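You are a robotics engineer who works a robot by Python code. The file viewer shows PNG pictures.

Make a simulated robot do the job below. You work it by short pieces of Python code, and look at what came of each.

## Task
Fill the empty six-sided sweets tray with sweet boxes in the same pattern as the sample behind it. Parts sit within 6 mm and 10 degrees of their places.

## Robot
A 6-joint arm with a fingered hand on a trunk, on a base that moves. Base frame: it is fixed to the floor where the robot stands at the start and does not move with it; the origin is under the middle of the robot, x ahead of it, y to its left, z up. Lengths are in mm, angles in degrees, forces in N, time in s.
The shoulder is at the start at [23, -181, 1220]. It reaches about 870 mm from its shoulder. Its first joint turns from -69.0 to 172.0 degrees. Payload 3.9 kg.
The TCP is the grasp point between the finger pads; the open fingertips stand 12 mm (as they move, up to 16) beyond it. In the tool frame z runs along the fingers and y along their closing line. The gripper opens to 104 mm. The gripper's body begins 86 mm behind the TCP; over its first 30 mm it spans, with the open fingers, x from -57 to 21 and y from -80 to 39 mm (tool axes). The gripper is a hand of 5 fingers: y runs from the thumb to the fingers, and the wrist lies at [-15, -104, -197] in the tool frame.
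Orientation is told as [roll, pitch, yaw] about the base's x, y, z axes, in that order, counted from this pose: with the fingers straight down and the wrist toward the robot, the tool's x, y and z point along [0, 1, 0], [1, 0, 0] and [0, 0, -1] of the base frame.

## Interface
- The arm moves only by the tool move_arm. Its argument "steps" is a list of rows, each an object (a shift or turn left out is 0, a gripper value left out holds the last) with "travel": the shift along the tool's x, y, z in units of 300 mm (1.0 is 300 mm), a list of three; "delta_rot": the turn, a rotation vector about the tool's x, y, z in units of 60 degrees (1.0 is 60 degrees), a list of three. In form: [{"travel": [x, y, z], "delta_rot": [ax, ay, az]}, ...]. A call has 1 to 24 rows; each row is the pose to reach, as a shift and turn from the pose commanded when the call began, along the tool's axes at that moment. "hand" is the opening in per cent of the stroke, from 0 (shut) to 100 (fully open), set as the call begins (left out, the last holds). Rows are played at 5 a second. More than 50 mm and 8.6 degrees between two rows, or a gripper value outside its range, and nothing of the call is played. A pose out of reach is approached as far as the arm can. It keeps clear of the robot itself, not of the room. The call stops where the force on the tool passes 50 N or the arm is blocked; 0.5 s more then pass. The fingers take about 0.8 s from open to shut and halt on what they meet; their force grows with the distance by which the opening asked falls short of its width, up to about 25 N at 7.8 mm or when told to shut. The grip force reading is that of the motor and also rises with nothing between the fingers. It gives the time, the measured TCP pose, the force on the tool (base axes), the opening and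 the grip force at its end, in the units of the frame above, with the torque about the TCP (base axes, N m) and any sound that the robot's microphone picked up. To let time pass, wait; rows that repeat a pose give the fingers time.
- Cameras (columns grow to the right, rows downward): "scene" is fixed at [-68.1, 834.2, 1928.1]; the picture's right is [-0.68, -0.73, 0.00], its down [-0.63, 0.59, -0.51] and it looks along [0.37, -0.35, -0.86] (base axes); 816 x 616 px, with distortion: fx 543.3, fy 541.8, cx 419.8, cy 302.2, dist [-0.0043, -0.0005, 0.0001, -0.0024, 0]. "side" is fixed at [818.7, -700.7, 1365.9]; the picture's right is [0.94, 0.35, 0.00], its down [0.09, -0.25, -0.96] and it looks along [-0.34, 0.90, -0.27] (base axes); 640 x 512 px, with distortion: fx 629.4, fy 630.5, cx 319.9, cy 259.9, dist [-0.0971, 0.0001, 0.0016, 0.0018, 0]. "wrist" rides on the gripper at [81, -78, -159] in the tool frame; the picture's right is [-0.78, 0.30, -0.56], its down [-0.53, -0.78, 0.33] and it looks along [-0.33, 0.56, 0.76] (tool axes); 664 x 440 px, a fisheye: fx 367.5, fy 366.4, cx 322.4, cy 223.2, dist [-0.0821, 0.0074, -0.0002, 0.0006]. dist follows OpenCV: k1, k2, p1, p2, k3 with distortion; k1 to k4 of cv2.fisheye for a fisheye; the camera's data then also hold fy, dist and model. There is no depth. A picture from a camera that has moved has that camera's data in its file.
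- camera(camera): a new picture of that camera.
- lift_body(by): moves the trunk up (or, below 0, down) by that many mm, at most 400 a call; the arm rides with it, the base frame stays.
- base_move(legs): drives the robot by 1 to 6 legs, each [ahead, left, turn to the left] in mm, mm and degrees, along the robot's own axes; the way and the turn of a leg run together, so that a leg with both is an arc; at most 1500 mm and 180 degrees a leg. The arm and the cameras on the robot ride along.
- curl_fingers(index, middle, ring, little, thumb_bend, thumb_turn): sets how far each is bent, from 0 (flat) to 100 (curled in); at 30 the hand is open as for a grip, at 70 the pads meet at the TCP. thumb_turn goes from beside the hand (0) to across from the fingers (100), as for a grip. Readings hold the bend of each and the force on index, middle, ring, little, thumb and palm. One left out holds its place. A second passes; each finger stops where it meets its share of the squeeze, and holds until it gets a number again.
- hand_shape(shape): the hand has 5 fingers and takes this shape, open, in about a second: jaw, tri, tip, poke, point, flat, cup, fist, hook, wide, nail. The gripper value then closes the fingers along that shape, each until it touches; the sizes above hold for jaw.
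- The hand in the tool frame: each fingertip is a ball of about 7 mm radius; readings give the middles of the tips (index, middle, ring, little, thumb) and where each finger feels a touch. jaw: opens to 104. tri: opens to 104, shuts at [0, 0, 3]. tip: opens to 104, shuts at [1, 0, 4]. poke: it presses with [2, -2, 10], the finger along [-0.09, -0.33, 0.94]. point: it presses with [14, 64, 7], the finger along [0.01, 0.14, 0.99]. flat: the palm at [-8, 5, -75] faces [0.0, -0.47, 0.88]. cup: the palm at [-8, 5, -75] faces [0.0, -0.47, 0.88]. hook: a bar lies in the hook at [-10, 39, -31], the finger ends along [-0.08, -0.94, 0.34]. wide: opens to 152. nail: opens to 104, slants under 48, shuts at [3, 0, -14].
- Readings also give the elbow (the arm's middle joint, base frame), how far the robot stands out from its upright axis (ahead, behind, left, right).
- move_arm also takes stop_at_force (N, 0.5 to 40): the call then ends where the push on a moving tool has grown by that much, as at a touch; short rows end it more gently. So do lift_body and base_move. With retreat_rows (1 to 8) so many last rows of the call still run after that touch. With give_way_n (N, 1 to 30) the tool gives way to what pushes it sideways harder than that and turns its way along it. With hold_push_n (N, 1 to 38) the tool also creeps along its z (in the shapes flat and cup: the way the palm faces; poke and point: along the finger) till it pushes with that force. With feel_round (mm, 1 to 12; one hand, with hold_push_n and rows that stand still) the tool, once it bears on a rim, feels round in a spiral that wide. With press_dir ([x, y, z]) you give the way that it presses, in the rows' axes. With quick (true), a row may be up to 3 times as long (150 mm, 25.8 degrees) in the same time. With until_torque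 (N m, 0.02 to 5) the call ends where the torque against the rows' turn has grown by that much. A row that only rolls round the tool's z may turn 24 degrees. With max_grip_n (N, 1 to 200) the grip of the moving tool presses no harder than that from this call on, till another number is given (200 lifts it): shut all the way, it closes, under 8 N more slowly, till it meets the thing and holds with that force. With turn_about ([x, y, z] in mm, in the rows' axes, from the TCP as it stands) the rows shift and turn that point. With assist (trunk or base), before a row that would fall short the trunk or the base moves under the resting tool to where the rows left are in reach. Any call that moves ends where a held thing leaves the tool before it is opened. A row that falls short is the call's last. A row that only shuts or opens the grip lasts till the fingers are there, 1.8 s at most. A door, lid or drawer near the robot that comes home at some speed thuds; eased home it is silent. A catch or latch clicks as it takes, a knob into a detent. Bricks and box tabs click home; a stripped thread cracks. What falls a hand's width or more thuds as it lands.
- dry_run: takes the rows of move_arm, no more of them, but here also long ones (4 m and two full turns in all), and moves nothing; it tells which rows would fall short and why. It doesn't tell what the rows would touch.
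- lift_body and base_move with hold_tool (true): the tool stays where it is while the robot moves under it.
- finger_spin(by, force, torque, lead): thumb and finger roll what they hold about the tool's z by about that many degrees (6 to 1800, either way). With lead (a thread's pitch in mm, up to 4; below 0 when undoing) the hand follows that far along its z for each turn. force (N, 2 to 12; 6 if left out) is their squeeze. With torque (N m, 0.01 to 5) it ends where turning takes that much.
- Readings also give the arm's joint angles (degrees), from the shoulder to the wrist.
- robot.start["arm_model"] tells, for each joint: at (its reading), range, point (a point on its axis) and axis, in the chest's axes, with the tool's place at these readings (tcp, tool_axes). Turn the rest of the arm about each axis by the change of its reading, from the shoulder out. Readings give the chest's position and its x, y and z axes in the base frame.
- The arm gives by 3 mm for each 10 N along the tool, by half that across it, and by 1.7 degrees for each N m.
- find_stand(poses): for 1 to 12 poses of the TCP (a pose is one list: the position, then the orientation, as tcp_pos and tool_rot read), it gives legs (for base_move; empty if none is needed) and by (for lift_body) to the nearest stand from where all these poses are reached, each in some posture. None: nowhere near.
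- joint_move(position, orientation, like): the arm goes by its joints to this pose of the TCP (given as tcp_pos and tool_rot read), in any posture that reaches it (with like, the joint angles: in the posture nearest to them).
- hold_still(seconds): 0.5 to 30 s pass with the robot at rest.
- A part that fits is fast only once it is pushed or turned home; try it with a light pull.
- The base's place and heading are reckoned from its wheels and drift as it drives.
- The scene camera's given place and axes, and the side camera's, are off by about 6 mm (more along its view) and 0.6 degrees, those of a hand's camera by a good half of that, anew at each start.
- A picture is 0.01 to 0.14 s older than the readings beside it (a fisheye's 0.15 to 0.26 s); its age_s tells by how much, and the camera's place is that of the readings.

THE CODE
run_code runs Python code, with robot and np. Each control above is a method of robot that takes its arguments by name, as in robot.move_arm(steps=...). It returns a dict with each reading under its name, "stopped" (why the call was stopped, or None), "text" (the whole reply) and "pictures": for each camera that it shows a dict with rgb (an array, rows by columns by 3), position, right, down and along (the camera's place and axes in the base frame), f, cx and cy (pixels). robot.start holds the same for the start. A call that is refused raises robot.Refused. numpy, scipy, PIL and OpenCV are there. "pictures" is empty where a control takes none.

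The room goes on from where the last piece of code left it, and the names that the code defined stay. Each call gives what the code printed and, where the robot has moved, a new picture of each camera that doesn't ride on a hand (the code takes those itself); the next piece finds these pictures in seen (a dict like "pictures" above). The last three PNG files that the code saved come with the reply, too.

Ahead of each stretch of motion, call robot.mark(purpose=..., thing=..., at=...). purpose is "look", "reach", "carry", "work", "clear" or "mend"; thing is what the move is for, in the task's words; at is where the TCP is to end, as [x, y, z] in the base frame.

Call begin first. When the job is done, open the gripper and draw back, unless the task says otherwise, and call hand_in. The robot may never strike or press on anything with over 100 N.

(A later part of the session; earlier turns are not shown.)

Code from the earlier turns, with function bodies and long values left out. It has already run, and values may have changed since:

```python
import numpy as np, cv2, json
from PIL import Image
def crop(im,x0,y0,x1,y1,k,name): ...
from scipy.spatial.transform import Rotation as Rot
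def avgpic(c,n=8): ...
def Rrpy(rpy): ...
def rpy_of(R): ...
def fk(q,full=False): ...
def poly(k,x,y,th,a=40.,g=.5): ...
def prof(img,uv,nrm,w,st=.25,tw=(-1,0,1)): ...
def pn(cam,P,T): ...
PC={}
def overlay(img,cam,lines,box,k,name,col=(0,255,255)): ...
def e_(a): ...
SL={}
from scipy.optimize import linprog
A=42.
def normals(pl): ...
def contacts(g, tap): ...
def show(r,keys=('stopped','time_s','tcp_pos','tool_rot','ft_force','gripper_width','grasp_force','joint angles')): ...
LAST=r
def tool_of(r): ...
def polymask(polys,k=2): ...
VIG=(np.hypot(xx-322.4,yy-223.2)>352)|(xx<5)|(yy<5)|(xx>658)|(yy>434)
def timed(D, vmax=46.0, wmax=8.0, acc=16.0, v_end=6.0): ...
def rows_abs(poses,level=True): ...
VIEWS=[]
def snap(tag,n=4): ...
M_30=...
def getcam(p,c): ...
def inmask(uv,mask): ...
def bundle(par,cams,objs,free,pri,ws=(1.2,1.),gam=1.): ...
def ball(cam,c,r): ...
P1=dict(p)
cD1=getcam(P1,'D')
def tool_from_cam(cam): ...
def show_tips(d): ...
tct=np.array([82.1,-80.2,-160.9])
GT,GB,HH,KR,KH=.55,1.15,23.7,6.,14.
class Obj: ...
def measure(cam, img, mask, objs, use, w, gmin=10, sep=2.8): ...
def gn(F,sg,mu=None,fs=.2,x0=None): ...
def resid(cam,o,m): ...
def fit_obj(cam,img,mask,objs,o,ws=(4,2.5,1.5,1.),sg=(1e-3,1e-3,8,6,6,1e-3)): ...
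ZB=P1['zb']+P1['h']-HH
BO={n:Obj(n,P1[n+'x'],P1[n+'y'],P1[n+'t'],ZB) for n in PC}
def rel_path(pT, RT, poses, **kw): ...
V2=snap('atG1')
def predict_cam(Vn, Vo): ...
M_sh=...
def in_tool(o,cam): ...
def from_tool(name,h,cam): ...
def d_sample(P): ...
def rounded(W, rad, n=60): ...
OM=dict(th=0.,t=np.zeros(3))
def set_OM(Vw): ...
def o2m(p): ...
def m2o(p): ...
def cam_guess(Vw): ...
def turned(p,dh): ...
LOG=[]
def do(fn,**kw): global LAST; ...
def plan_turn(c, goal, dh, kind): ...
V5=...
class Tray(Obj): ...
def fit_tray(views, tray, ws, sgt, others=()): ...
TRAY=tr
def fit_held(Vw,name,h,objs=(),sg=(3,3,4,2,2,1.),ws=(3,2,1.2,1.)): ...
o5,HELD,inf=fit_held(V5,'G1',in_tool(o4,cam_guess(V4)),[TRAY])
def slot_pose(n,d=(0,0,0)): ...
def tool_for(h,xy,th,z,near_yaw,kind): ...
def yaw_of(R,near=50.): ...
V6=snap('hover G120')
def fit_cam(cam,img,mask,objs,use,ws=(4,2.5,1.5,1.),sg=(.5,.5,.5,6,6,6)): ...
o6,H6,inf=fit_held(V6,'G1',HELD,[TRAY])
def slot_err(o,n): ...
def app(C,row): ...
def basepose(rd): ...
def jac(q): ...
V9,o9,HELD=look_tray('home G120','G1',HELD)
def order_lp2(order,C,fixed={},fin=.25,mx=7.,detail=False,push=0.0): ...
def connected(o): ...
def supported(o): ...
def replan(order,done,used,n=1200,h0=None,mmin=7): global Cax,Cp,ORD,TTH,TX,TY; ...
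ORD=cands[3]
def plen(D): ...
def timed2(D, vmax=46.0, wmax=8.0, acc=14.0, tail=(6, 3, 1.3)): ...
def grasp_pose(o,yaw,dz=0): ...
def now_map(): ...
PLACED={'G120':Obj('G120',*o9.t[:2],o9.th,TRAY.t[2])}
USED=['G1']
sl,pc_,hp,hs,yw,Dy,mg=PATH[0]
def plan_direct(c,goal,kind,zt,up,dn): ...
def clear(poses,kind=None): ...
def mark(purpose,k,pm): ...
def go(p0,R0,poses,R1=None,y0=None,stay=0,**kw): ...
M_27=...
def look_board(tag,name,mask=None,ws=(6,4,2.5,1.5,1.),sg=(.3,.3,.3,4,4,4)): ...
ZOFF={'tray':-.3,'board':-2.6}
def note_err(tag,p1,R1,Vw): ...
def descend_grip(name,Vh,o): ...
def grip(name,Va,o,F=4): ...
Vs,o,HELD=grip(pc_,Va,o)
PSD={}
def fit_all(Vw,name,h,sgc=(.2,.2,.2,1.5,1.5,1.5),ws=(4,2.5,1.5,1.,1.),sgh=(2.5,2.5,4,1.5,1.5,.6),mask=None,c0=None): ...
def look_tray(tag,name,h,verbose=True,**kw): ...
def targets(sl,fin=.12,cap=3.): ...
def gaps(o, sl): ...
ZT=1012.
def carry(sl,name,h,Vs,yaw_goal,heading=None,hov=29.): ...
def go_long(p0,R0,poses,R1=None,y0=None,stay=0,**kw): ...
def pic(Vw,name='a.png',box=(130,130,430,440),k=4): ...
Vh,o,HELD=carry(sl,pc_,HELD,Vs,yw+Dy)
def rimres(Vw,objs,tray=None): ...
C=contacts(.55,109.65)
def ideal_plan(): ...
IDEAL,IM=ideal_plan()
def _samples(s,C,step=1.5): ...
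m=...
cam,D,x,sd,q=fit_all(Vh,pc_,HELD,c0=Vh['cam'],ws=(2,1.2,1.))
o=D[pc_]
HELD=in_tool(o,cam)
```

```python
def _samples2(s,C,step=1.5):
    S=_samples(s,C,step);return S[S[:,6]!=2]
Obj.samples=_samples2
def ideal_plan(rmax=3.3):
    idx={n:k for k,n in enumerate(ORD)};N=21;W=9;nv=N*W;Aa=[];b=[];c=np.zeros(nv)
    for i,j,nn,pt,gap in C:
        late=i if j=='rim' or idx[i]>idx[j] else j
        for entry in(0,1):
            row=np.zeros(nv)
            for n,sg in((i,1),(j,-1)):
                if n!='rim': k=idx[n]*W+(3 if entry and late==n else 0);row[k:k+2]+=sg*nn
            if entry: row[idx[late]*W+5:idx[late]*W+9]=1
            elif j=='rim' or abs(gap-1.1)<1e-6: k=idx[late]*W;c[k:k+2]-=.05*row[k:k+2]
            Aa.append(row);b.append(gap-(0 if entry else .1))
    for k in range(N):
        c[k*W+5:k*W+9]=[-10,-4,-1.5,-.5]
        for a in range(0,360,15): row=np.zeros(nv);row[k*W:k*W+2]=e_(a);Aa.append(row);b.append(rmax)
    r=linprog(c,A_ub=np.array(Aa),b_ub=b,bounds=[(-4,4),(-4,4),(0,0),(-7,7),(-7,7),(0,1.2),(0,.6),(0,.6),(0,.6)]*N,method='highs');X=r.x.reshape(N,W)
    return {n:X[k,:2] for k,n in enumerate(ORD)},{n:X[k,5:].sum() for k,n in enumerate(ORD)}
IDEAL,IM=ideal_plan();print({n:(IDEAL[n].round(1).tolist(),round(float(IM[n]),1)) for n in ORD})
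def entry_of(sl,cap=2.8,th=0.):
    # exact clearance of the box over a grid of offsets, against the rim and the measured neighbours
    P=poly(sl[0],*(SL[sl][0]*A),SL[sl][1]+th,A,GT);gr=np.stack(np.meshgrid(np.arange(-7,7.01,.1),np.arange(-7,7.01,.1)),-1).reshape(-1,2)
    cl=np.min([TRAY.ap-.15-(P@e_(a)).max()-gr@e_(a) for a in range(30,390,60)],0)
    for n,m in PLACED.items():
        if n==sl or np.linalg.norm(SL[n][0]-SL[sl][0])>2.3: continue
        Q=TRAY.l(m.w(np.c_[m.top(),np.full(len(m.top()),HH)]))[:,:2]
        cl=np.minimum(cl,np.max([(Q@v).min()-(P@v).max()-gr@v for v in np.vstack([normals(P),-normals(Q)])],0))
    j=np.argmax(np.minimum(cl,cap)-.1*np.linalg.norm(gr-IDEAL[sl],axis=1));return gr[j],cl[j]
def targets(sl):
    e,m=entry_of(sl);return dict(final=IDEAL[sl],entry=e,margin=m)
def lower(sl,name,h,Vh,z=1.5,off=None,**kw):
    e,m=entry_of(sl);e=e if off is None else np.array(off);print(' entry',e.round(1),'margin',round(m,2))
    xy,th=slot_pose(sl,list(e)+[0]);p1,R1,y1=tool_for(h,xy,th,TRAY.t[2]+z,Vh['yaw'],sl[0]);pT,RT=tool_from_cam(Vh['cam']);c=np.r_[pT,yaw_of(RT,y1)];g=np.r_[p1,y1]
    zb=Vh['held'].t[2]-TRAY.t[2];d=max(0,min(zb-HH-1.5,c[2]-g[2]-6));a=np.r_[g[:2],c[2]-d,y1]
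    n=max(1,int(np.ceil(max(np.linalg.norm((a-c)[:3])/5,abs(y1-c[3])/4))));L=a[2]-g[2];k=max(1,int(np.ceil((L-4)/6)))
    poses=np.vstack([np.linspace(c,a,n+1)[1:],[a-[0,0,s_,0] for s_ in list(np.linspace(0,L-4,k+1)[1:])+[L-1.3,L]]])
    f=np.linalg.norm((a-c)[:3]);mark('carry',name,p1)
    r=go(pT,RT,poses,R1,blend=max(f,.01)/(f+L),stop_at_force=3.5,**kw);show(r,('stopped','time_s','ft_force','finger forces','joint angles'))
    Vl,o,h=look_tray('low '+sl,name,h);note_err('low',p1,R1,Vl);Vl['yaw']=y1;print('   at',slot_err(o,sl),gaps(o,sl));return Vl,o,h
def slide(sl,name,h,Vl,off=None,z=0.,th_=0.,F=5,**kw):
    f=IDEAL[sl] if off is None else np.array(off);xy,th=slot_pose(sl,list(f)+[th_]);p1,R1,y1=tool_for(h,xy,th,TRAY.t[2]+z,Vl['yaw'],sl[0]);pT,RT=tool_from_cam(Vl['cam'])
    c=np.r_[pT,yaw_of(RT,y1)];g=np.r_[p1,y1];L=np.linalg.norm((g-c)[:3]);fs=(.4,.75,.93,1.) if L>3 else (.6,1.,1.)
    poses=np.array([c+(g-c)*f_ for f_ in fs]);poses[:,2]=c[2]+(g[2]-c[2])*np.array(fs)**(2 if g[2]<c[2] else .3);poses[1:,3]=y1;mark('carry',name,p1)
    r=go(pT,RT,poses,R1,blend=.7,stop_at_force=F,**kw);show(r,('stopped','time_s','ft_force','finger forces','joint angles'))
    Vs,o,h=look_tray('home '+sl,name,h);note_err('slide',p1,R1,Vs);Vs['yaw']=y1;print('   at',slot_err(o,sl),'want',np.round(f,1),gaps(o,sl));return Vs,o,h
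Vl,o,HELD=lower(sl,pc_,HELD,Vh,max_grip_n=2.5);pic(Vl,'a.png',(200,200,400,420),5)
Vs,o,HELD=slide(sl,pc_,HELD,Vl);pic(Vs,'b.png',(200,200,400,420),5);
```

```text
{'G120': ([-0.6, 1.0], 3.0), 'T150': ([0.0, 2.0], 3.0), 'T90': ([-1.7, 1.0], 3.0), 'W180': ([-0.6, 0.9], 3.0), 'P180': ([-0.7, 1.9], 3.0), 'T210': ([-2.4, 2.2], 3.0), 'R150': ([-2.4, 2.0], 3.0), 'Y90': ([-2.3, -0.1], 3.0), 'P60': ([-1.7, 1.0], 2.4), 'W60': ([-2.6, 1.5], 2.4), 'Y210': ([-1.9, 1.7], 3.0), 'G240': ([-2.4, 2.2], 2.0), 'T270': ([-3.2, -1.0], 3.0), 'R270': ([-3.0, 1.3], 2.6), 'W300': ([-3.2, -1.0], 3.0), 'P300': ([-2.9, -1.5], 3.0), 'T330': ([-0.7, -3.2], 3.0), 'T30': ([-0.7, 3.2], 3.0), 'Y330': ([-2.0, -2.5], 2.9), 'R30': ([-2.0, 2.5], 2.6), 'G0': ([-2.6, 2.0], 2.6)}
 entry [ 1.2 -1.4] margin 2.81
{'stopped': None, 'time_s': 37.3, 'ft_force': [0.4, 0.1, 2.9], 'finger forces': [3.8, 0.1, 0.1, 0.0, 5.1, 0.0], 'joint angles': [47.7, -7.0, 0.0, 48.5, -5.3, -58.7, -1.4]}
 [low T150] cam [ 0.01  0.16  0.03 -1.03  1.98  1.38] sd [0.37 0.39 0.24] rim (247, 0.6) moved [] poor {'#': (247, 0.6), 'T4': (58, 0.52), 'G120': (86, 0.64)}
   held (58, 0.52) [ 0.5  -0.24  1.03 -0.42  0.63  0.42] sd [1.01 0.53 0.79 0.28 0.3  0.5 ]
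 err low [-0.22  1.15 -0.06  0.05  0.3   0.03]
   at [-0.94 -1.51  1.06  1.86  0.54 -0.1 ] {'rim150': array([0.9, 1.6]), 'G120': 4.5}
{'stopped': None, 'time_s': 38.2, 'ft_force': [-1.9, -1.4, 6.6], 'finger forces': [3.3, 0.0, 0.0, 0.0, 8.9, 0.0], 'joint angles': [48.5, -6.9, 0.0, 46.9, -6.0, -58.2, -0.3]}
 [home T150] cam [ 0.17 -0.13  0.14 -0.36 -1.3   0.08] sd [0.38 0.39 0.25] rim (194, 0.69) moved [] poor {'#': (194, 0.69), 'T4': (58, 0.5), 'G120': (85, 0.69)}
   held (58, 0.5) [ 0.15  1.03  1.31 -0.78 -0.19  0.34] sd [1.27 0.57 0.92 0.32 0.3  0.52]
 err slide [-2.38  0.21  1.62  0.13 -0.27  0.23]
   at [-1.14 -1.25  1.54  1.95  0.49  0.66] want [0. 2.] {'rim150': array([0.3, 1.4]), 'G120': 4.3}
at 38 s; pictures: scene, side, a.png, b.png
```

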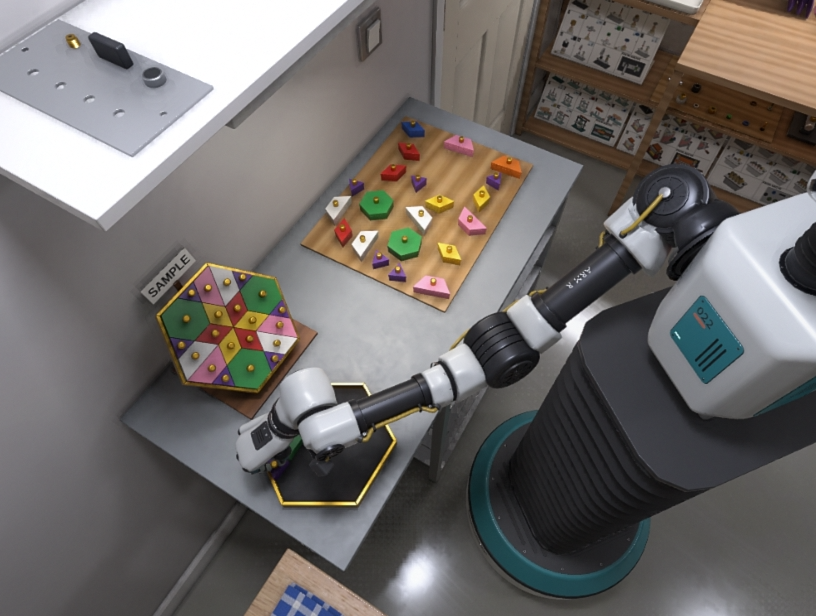

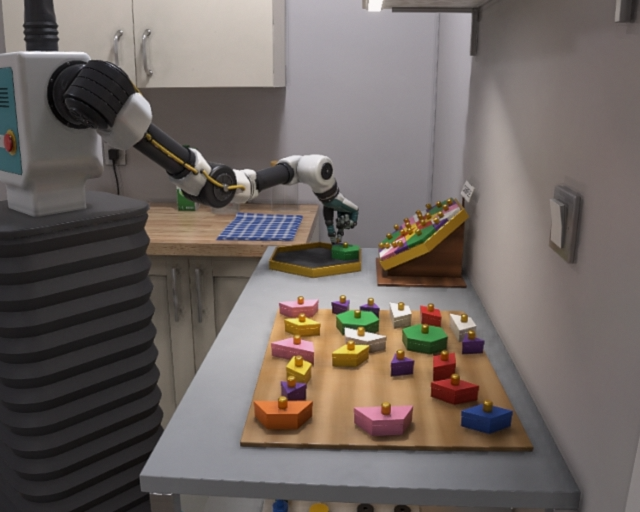

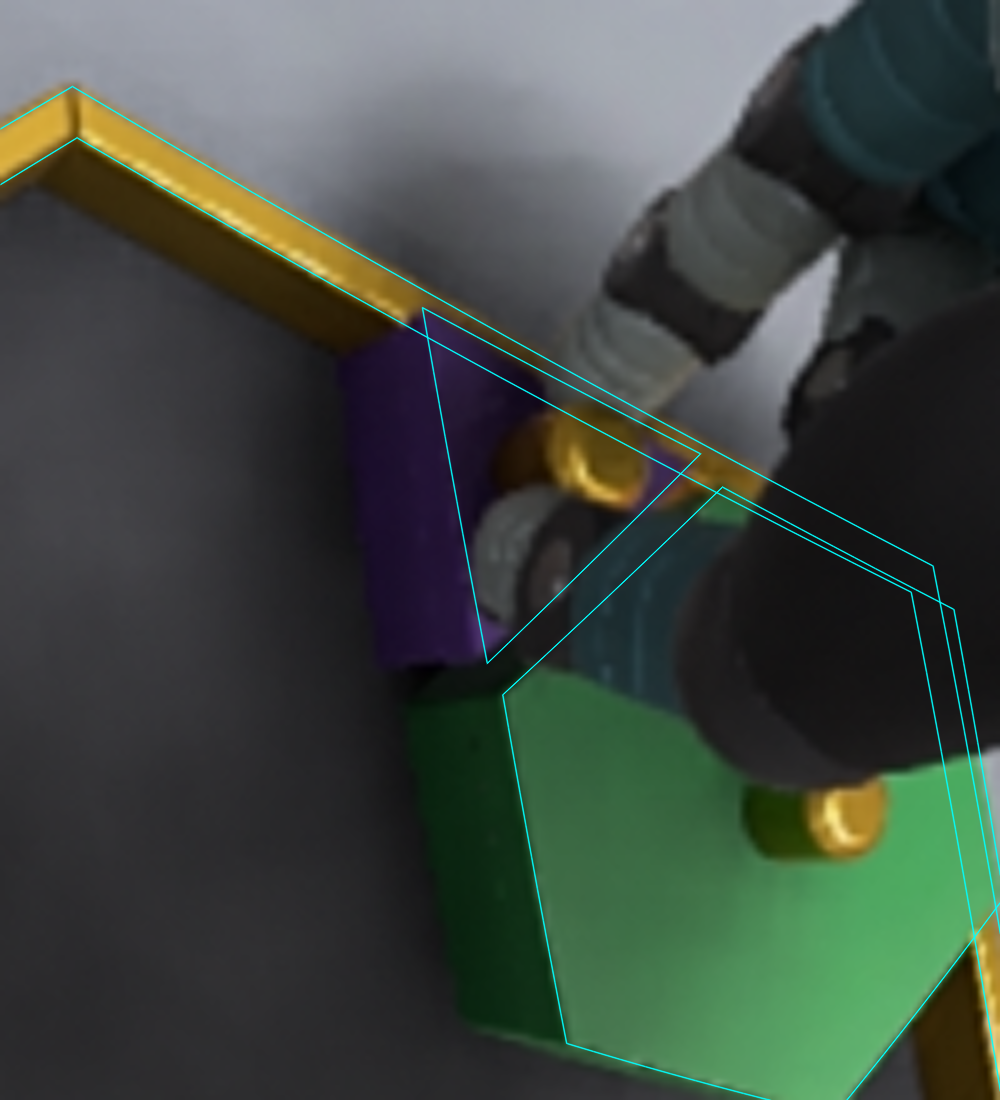

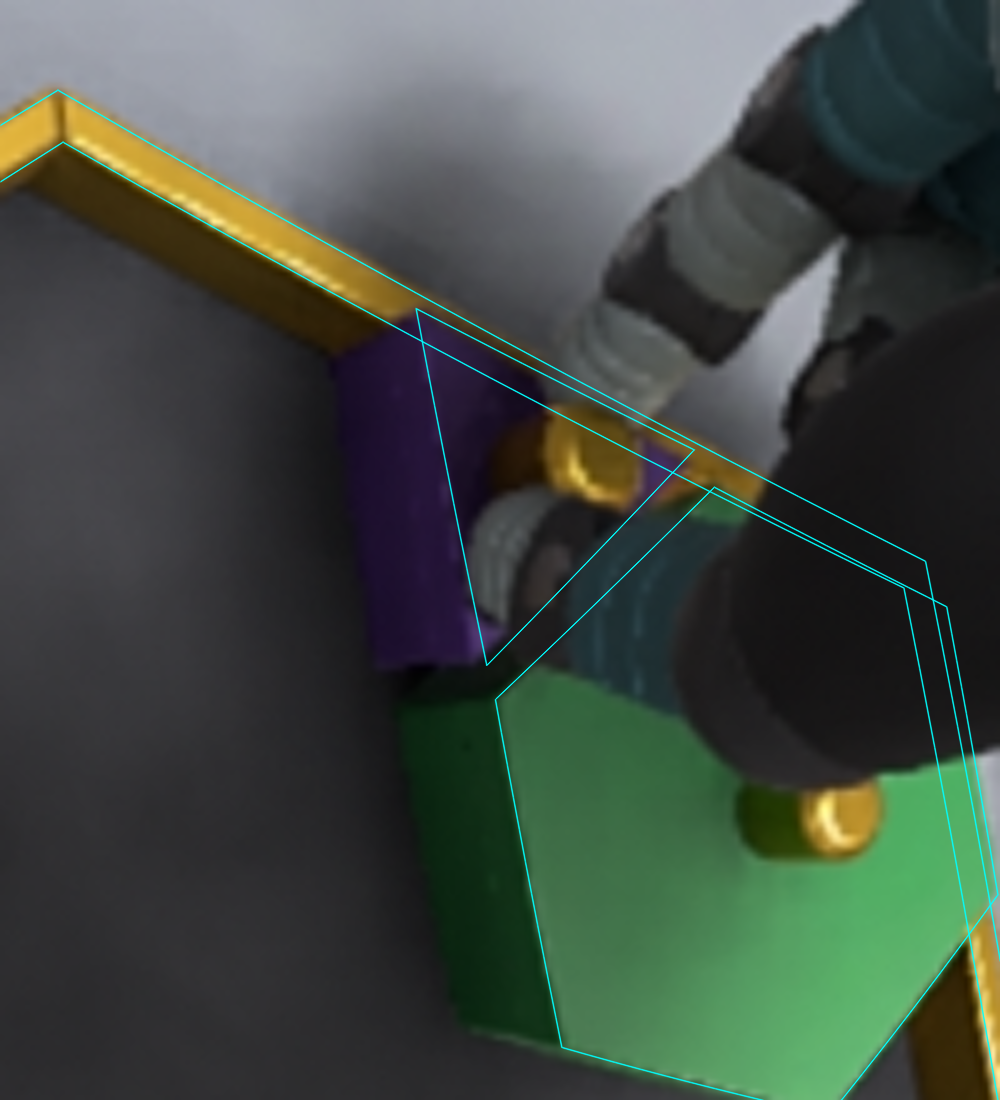

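```python
def bright(im,g=.55): return (255*(np.clip(im,0,255)/255)**g).astype(np.uint8)
for v in [x for x in VIEWS if 'T4' in x['tag'] or 'T150' in x['tag'] or 'G120' in x['tag'] or 'G1' in x['tag']]:
    rd=v['read'];f=np.array(rd['chest axes']).T@fk(np.array(rd['joint angles']))[0]+rd['chest position']
    print(v['tag'],'read z',rd['tcp_pos'][2],'fk z',f[2].round(1),'vis z',tool_from_cam(v['cam'])[0][2].round(1),'camrep',round(v['pic']['position'][2]-(tool_of(rd)[1]@tct)[2],1),rd['ft_force'][2],rd.get('touch'))
of=Obj('T4',*o.t[:2],o.th,TRAY.t[2]);of,inf=fit_obj(Vs['cam'],Vs['pic']['rgbf'],M_sh,[TRAY,PLACED['G120']],of);print(inf,slot_err(of,sl),in_tool(of,Vs['cam'])[0],HELD[0])
a=overlay(bright(Vs['pic']['rgbf']),Vs['cam'],o.lines()+PLACED['G120'].lines(),(255,250,355,360),9,None,(0,255,255));b=overlay(bright(Vs['pic']['rgbf']),Vs['cam'],of.lines()+PLACED['G120'].lines(),(255,250,355,360),9,None,(0,255,255))
Image.fromarray(np.hstack([a,b])).save('a.png')
SDn=avgpic('side',4);pT,RT=tool_from_cam(Vs['cam'])
overlay(SDn['rgb'],cD1,o.lines()[:1]+PLACED['G120'].lines()[:1]+TRAY.lines()[1:2],(305,220,370,270),18,'b.png');
```

```text
hoverG1 read z 985.0 fk z 987.2 vis z 982.1 camrep 982.7 0.2 None
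atG1 read z 956.1 fk z 959.4 vis z 952.8 camrep 954.7 0.4 None
shutG1 read z 956.0 fk z 959.1 vis z 953.2 camrep 953.3 0.6 [[-0.2, 6.7, 3.5], None, None, None, [-0.7, -5.9, 2.5]]
hover G120 read z 979.3 fk z 980.9 vis z 981.2 camrep 977.3 0.0 [[-0.7, 5.8, 4.3], None, None, None, [0.9, -6.7, 2.7]]
low G120 read z 954.7 fk z 956.8 vis z 955.1 camrep 954.4 0.9 [[-0.1, 4.5, 3.9], None, None, None, [-0.6, -8.1, 2.5]]
home G120 read z 955.1 fk z 956.6 vis z 953.9 camrep 953.0 2.0 [[0.2, 4.8, 3.2], None, None, None, [0.4, -8.1, 3.2]]
home G120 read z 955.3 fk z 956.1 vis z 953.5 camrep 952.7 3.0 [[-0.1, 4.5, 3.7], None, None, None, [0.8, -9.5, 5.3]]
hover T4 read z 970.3 fk z 974.6 vis z 968.3 camrep 969.3 0.4 None
at T4 read z 955.9 fk z 959.7 vis z 953.2 camrep 952.2 0.4 None
shut T4 read z 954.9 fk z 958.3 vis z 951.3 camrep 952.2 0.8 [[1.5, 5.0, 5.2], None, None, None, [-0.3, -8.0, 4.1]]
shut2 T4 read z 954.9 fk z 958.3 vis z 951.3 camrep 952.2 0.8 [[1.5, 5.0, 5.2], None, None, None, [-0.3, -8.0, 4.1]]
hover T150 read z 982.8 fk z 984.8 vis z 984.5 camrep 979.7 -0.7 [[0.6, 4.7, 4.2], None, None, None, [0.3, -8.2, 3.0]]
low T150 read z 955.1 fk z 957.7 vis z 954.2 camrep 951.7 2.9 [[-0.5, 5.6, 3.7], None, None, None, [0.8, -10.5, 6.2]]
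home T150 read z 954.5 fk z 957.3 vis z 953.9 camrep 951.8 6.6 [[1.2, 5.0, 4.4], None, None, None, [1.5, -13.2, 8.4]]
{'n': 27, 'inl': 0.29, 'med': 0.37, 'd': array([-0.  ,  0.  ,  1.63,  1.25,  0.83,  0.  ]), 'sd': array([0.  , 0.  , 0.84, 0.11, 0.17, 0.  ])} [-1.57  0.19  3.16  0.    0.    0.  ] [ 1.20212666 -1.02944868 36.99722958] [ 2.09049985 -2.18335625 35.01425877]
at 38 s; pictures: a.png, b.png
```

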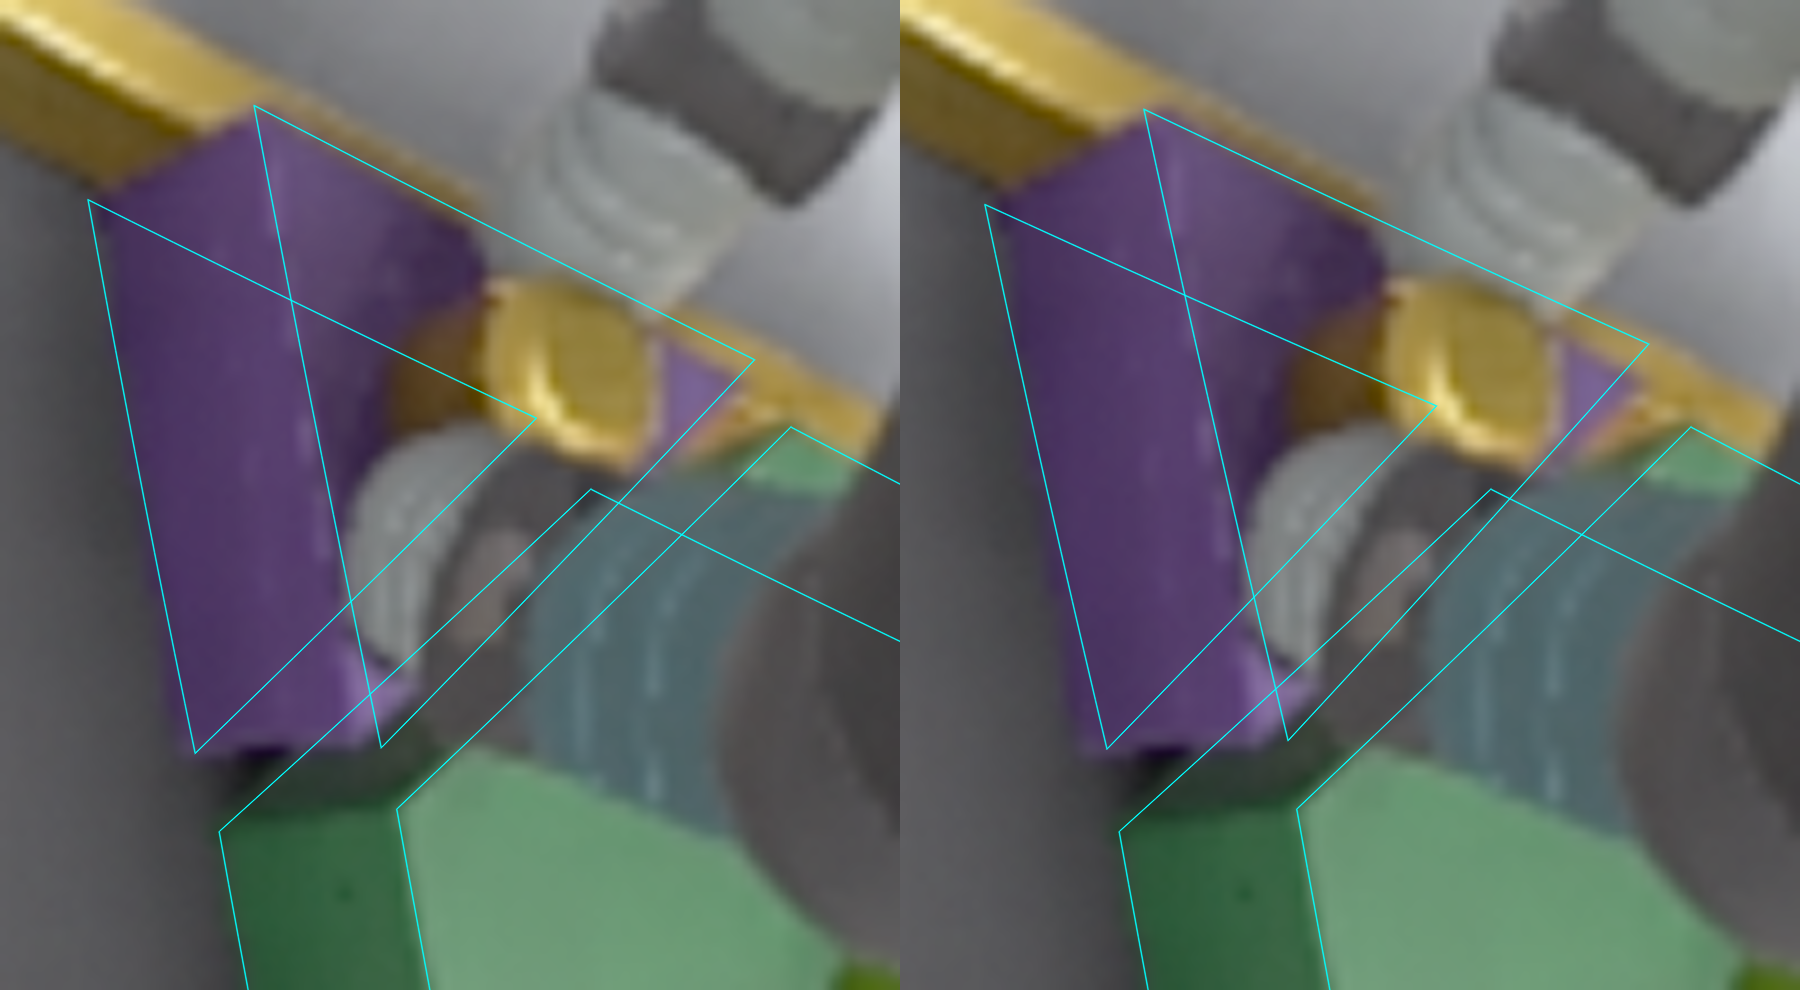

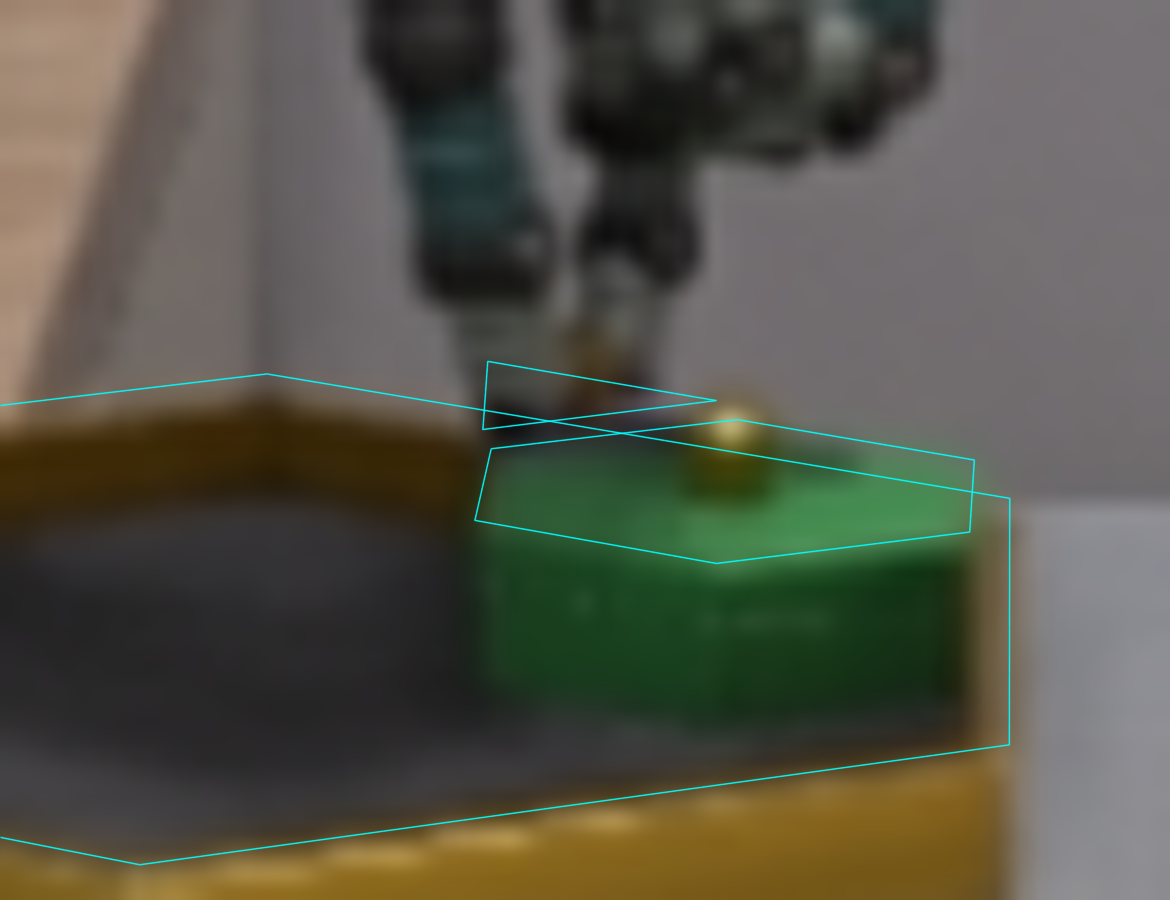

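```python
def prep(p):
    if 'e' not in p:
        g=255*((np.clip(p['rgbf'],0,255)+6)/261)**.6;Y=g@np.array([.3,.59,.11],np.float32)
        p['e']=np.stack([Y*1.75,(g[...,2]-Y)*1.3,(g[...,0]-Y)*1.3],-1).astype(np.float32)
    return p['e']
M_sh=polymask([[(617,550),(621,522),(640,505),(650,478),(686,452),(700,414),(820,312),(900,308),(1030,420),(1170,555),(1328,560),(1328,880),(975,880),(880,690),(770,718),(700,728),(665,699),(608,676),(600,655),(587,638),(587,612),(597,594),(596,572),(612,562)]])
M_sh&=1-polymask([[(660,566),(690,545),(705,520),(712,530),(704,560),(704,595),(688,610),(655,604),(661,585)]]);M_sh|=VIG
def coarse_held(cam,img,name,h,objs,dth=np.arange(-7,7.1,1.75),ds=(-1.2,0,1.2)):
    o=from_tool(name,h,cam);m=measure(cam,img,M_sh,list(objs)+[o],[name],1.,gmin=-1,sep=1.5).get(name)
    if m is None: return h
    best=[]
    for t in dth:
        for a in ds:
            for b in ds:
                o2=o.moved([0,0,t,a,b,0]);uv,nr=pn(cam,o2.w(m['S'][:,:3]),m['S'][:,3:6]@o2.R.T);_,v=prof(img,uv,nr,1.,st=2.)
                best.append((np.sqrt(np.linalg.norm(v[:,1]-v[:,0],axis=1)).mean()*(1-.0006*t*t-.004*(a*a+b*b)),t,a,b))
    _,t,a,b=max(best);return in_tool(o.moved([0,0,t,a,b,0]),cam)
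_fit_all=fit_all
def fit_all2(Vw,name,h,**kw):
    raw=Vw['pic']['rgbf'];W=dict(Vw);W['pic']=dict(Vw['pic']);W['pic']['rgbf']=prep(Vw['pic'])
    if name:
        cam=kw.get('c0') or cam_guess(Vw);h2=coarse_held(cam,W['pic']['rgbf'],name,h,[TRAY]+list(PLACED.values()))
    else: h2=h
    cam,D,x,sd,q=_fit_all(W,name,h2,**kw)
    if name:
        a=from_tool(name,h,cam);b=D[name];x[6:9]=np.degrees(Rot.from_matrix(b.R@a.R.T).as_rotvec());x[9:12]=b.w(np.array([0,0,HH]))-a.w(np.array([0,0,HH]))
    return cam,D,x,sd,q
fit_all=fit_all2
h0=in_tool([v for v in VIEWS if v['tag']=='shut T4'][0]['box'],[v for v in VIEWS if v['tag']=='shut T4'][0]['cam']);ims=[]
for v in (Vh,Vl,Vs):
    cam,D,x,sd,q=fit_all(v,'T4',h0,c0=v['cam'],ws=(2.5,1.5,1.2,1.),sgh=(2.5,2.5,4,1.5,1.5,2.));print(v['tag'],x[:12].round(2),sd[6:12].round(2),q,slot_err(D['T4'],sl),in_tool(D['T4'],cam)[0].round(2),slot_err(D['G120'],'G120'))
    im=bright(v['pic']['rgbf']);im[M_sh>0]=im[M_sh>0]*.75;ims.append(overlay(im,cam,D['T4'].lines()+D['G120'].lines(),(260,250,350,350),7,None,(0,255,255)))
Image.fromarray(np.hstack(ims)).save('a.png')
```

```text
hover T150 [ 0.08 -0.   -0.04  0.16 -0.24 -0.01 -0.67  1.79  2.54  1.04  0.05 -1.19] [0.69 0.37 0.41 0.33 0.28 0.67] {'#': (276, 0.89), 'T4': (74, 0.84), 'G120': (113, 0.88)} [ 1.54 -6.66  2.59 30.72 -0.13  1.87] [ 0.13 -2.13 36.95] [ 2.5   0.8  -0.69  0.    0.    0.  ]
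low T150 [ 0.13 -0.08 -0.02 -0.13 -0.36  0.43  0.37  1.03  1.28 -0.92 -0.58  1.62] [1.06 0.46 0.7  0.49 0.26 0.86] {'#': (253, 0.82), 'T4': (70, 0.6), 'G120': (93, 0.94)} [-0.37 -2.31 -1.35  2.88  0.34 -0.44] [ 1.62 -2.74 34.12] [ 2.55  0.88 -0.64  0.    0.    0.  ]
home T150 [ 0.15 -0.1   0.06 -0.36 -0.48  0.5  -0.67  1.01  1.63 -1.88 -0.48  2.1 ] [0.78 0.4  0.51 0.48 0.22 0.85] {'#': (199, 0.88), 'T4': (70, 0.61), 'G120': (94, 0.9)} [-0.35 -1.88 -1.76  3.03 -1.22 -0.42] [ 2.38 -3.34 33.6 ] [ 2.55  0.77 -0.71  0.    0.    0.  ]
at 38 s; pictures: a.png
```

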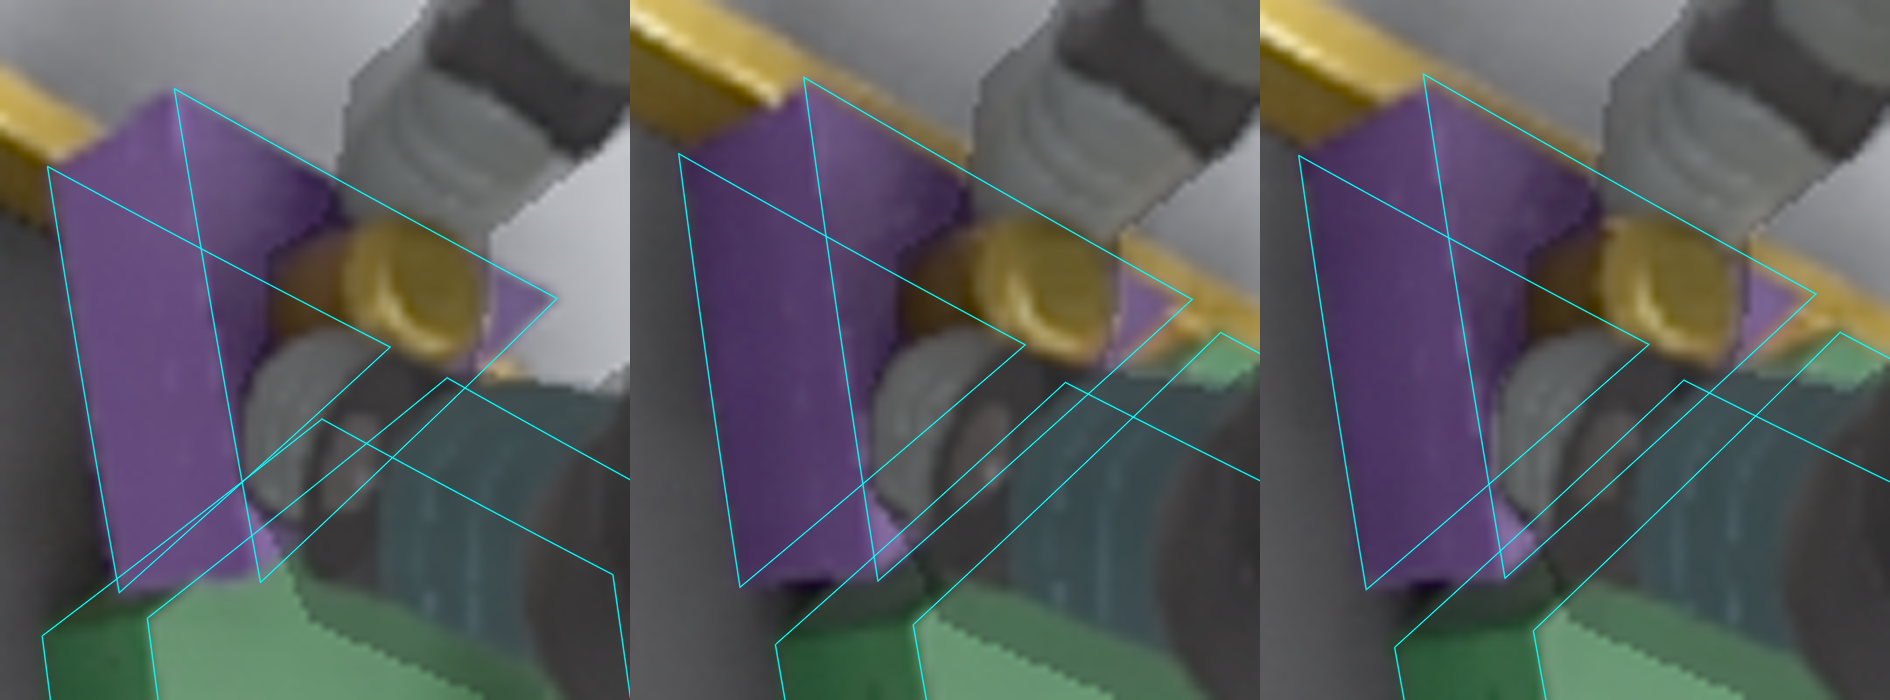

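```python
cam,D,x,sd,q=fit_all(Vh,'T4',h0,c0=Vh['cam'],ws=(2.5,1.5,1.2,1.),sgh=(2.5,2.5,4,1.5,1.5,2.));hH=in_tool(D['T4'],cam)
def on_floor(Vw,name,h):
    # the same line of sight, but standing level on the floor
    o=from_tool(name,h,Vw['cam']);c=o.w(np.array([0,0,HH]));c=Vw['cam'].onz(Vw['cam'].proj(c),TRAY.t[2]+HH);return in_tool(Obj(name,c[0],c[1],o.th,TRAY.t[2]),Vw['cam'])
cam,D,x,sd,q=fit_all(Vs,'T4',on_floor(Vs,'T4',h0),c0=Vs['cam'],ws=(2.5,1.5,1.2,1.),sgh=(.3,.3,4,1.5,1.5,.1));print(q,slot_err(D['T4'],sl),in_tool(D['T4'],cam)[0]);hS=in_tool(D['T4'],cam);PLACED['G120']=D['G120']
def cmd_from(Vw,k):
    # commanded pose now, chained from the unloaded view Vw taken after log entry k
    Cc=tool_from_cam(Vw['cam'])
    for l in LOG[k+1:]: Cc=app(Cc,l['kw']['steps'][-1])
    return Cc
Cc=cmd_from(Vl,len(LOG)-2);Cc=(Cc[0]-[0,0,.9],Cc[1])
xy,th=slot_pose(sl,list(IDEAL[sl])+[0]);hh=(hH[0]+[.5,0,0],hS[1]);p1,R1,y1=tool_for(hh,xy,th,TRAY.t[2]+.5,Vs['yaw'],'T');print(p1-Cc[0],rpy_of(R1)-rpy_of(Cc[1]))
c=np.r_[Cc[0],yaw_of(Cc[1])];g=np.r_[p1,y1];poses=np.array([np.r_[c[:2],g[2]+.5,c[3]],np.r_[(c[:2]+g[:2])/2,g[2]+.5,y1],g]);mark('carry','T',p1)
r=go(Cc[0],Cc[1],poses,R1);show(r,('stopped','time_s','ft_force','finger forces','joint angles'))
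Vs,o,HELD=look_tray('home '+sl,pc_,hh,sgh=(1.5,1.5,4,1.5,1.5,.3));note_err('slide',p1,R1,Vs);Vs['yaw']=y1;print('   at',slot_err(o,sl),gaps(o,sl))
def pic(Vw,name='a.png',box=(220,215,390,385),k=6):
    ln=TRAY.lines()[:2]+[o.lines()[0] for o in PLACED.values()]+(Vw['held'].lines()[:1] if 'held' in Vw else [])
    b=bright(Vw['pic']['rgbf'],.65);x0,y0,x1,y1=box;im=np.hstack([overlay(b,Vw['cam'],ln,box,k,None,(0,255,255)),overlay(b,Vw['cam'],[],box,k,None)]);Image.fromarray(im).save(name)
pic(Vs,k=5)
```

```text
{'#': (201, 0.85), 'T4': (73, 0.56), 'G120': (95, 0.91)} [-0.78 -0.15 -1.44 -0.31 -0.1  -0.06] [ 1.29395201 -2.02467584 36.97647411]
[-0.49391164  0.48321494  2.95482743] [-0.25912849 -0.14556653  1.60545067]
{'stopped': None, 'time_s': 39.0, 'ft_force': [-1.1, -0.1, 2.2], 'finger forces': [3.6, 0.0, 0.0, 0.0, 5.4, 0.0], 'joint angles': [48.8, -6.7, 0.0, 46.6, -5.1, -58.5, -2.2]}
 [home T150] cam [ 0.38 -0.15 -0.31  0.2  -0.13  0.29] sd [0.34 0.36 0.23] rim (251, 0.8) moved [] poor {'T4': (65, 0.66)}
   held (65, 0.66) [0.64 1.55 0.64 0.23 0.4  0.14] sd [0.85 0.38 0.57 0.18 0.22 0.29]
 err slide [-0.58  0.14 -0.75 -0.28 -0.11 -0.48]
   at [-0.86  1.27  0.16 -0.09  0.76  1.27] {'rim150': array([-0.2, -0.1]), 'G120': 3.2}
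at 39 s; pictures: scene, side, a.png
```

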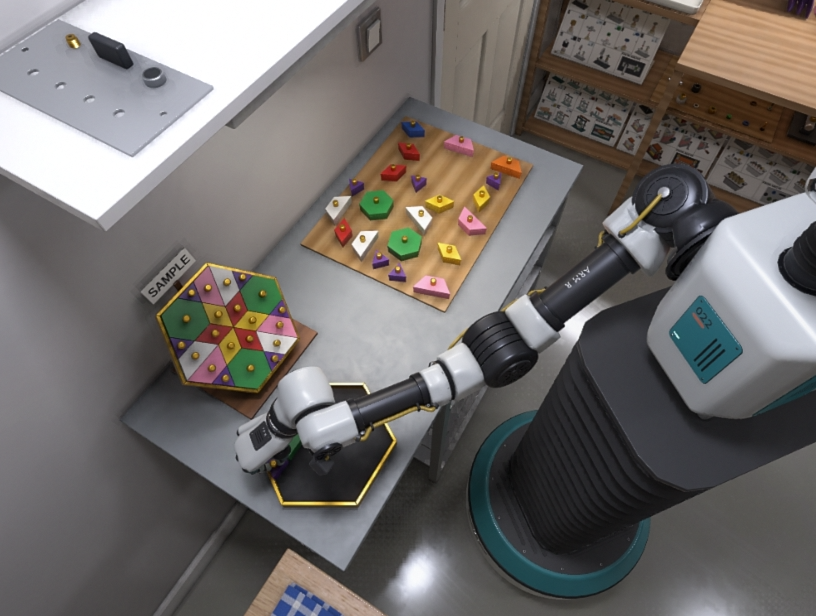

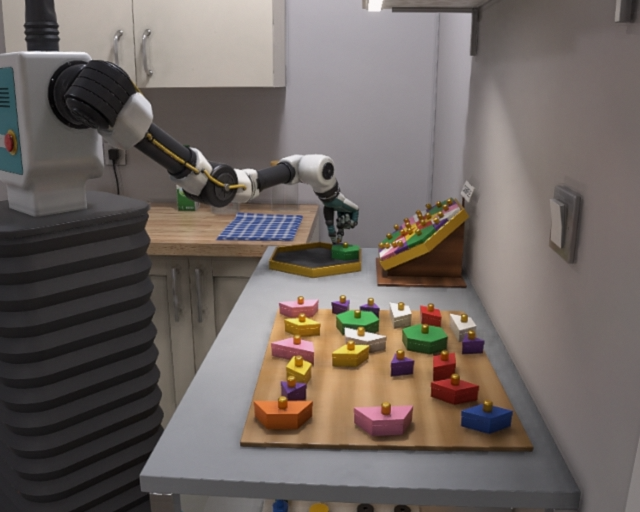

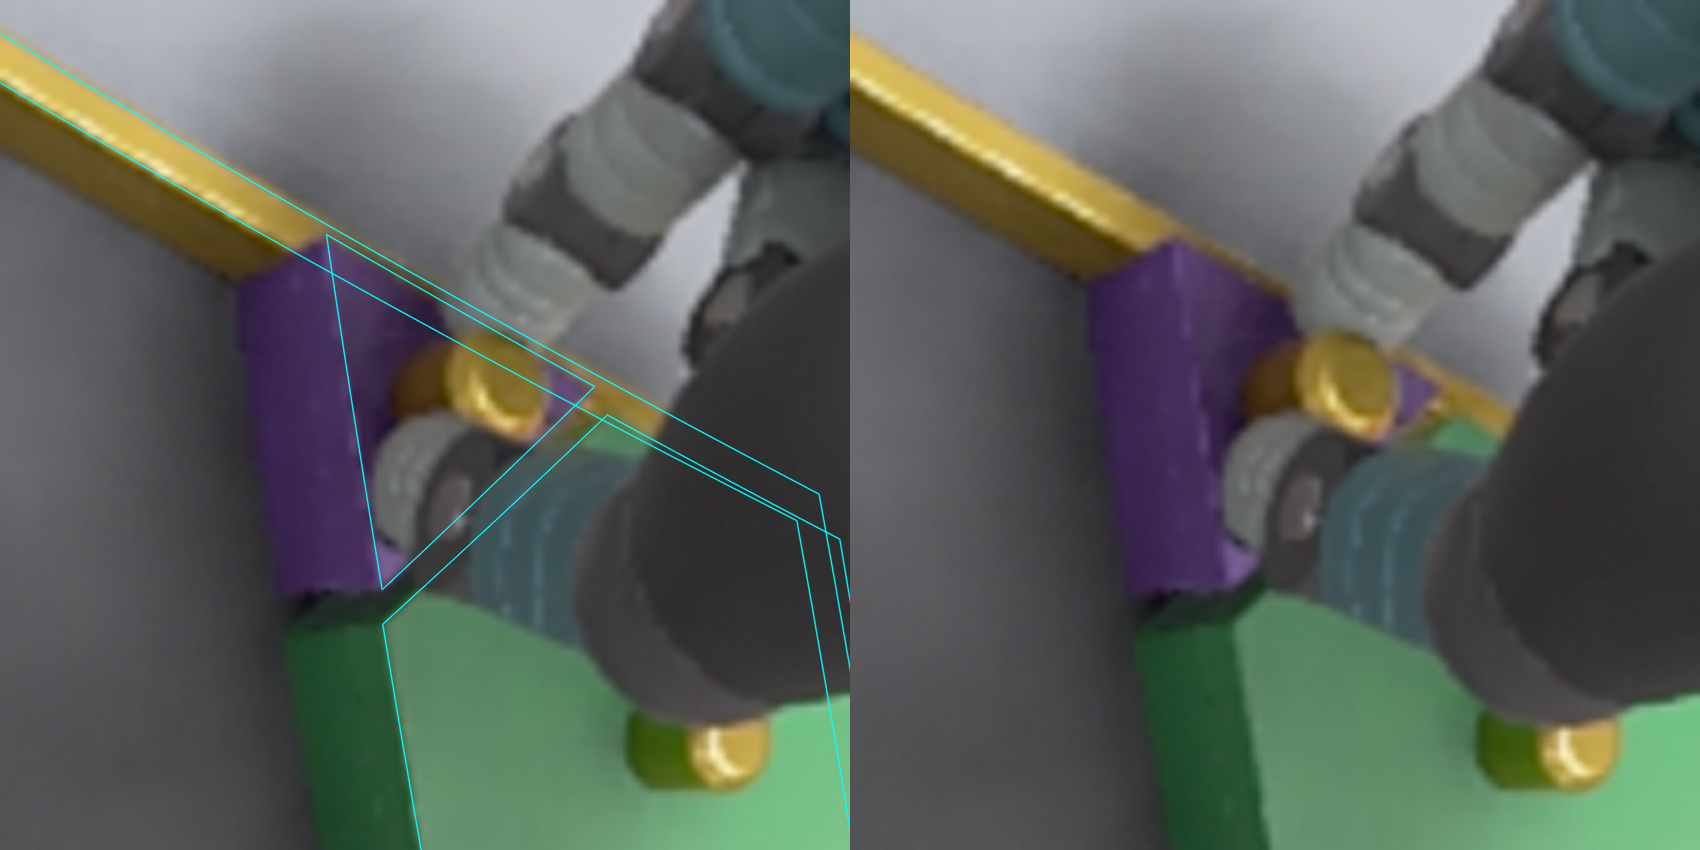

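```python
def release(sl,o,hand=27):
    pT,RT=now_map();mark('clear',sl,pT+[0,0,45])
    r=do('move_arm',steps=[{'travel':[0,0,0],'delta_rot':[0,0,0]}],hand=hand);show(r,('stopped','time_s','ft_force','gripper_width'))
    c=o.w(np.array([0,0,HH/2]));PLACED[sl]=Obj(sl,c[0],c[1],o.th,TRAY.t[2]);PSD[sl]=1.5
    Vr,_,_=look_tray('open '+sl,None,None,mask=M_27,ws=(5,3,2,1.2,1.));print('   rests at',slot_err(PLACED[sl],sl)[:3],gaps(PLACED[sl],sl));return Vr
Vr=release(sl,o);print(tool_from_cam(Vr['cam'])[0]-tool_from_cam(Vs['cam'])[0]);pic(Vr,k=5)
```

```text
{'stopped': None, 'time_s': 40.4, 'ft_force': [-1.3, -1.2, -0.1], 'gripper_width': 30.0}
 [open T150] cam [-0.04  0.16  0.41 -0.13 -0.84  0.94] sd [0.35 0.37 0.24] rim (248, 0.81) moved [('T150', array([-0.7, -0. , -0.8]))] poor {}
   rests at [ 0.08  1.26 -0.55] {'rim150': array([0.5, 0.9]), 'G120': 3.1}
[ 1.13013334 -0.16380988 -1.16595083]
at 40 s; pictures: scene, side, a.png
```

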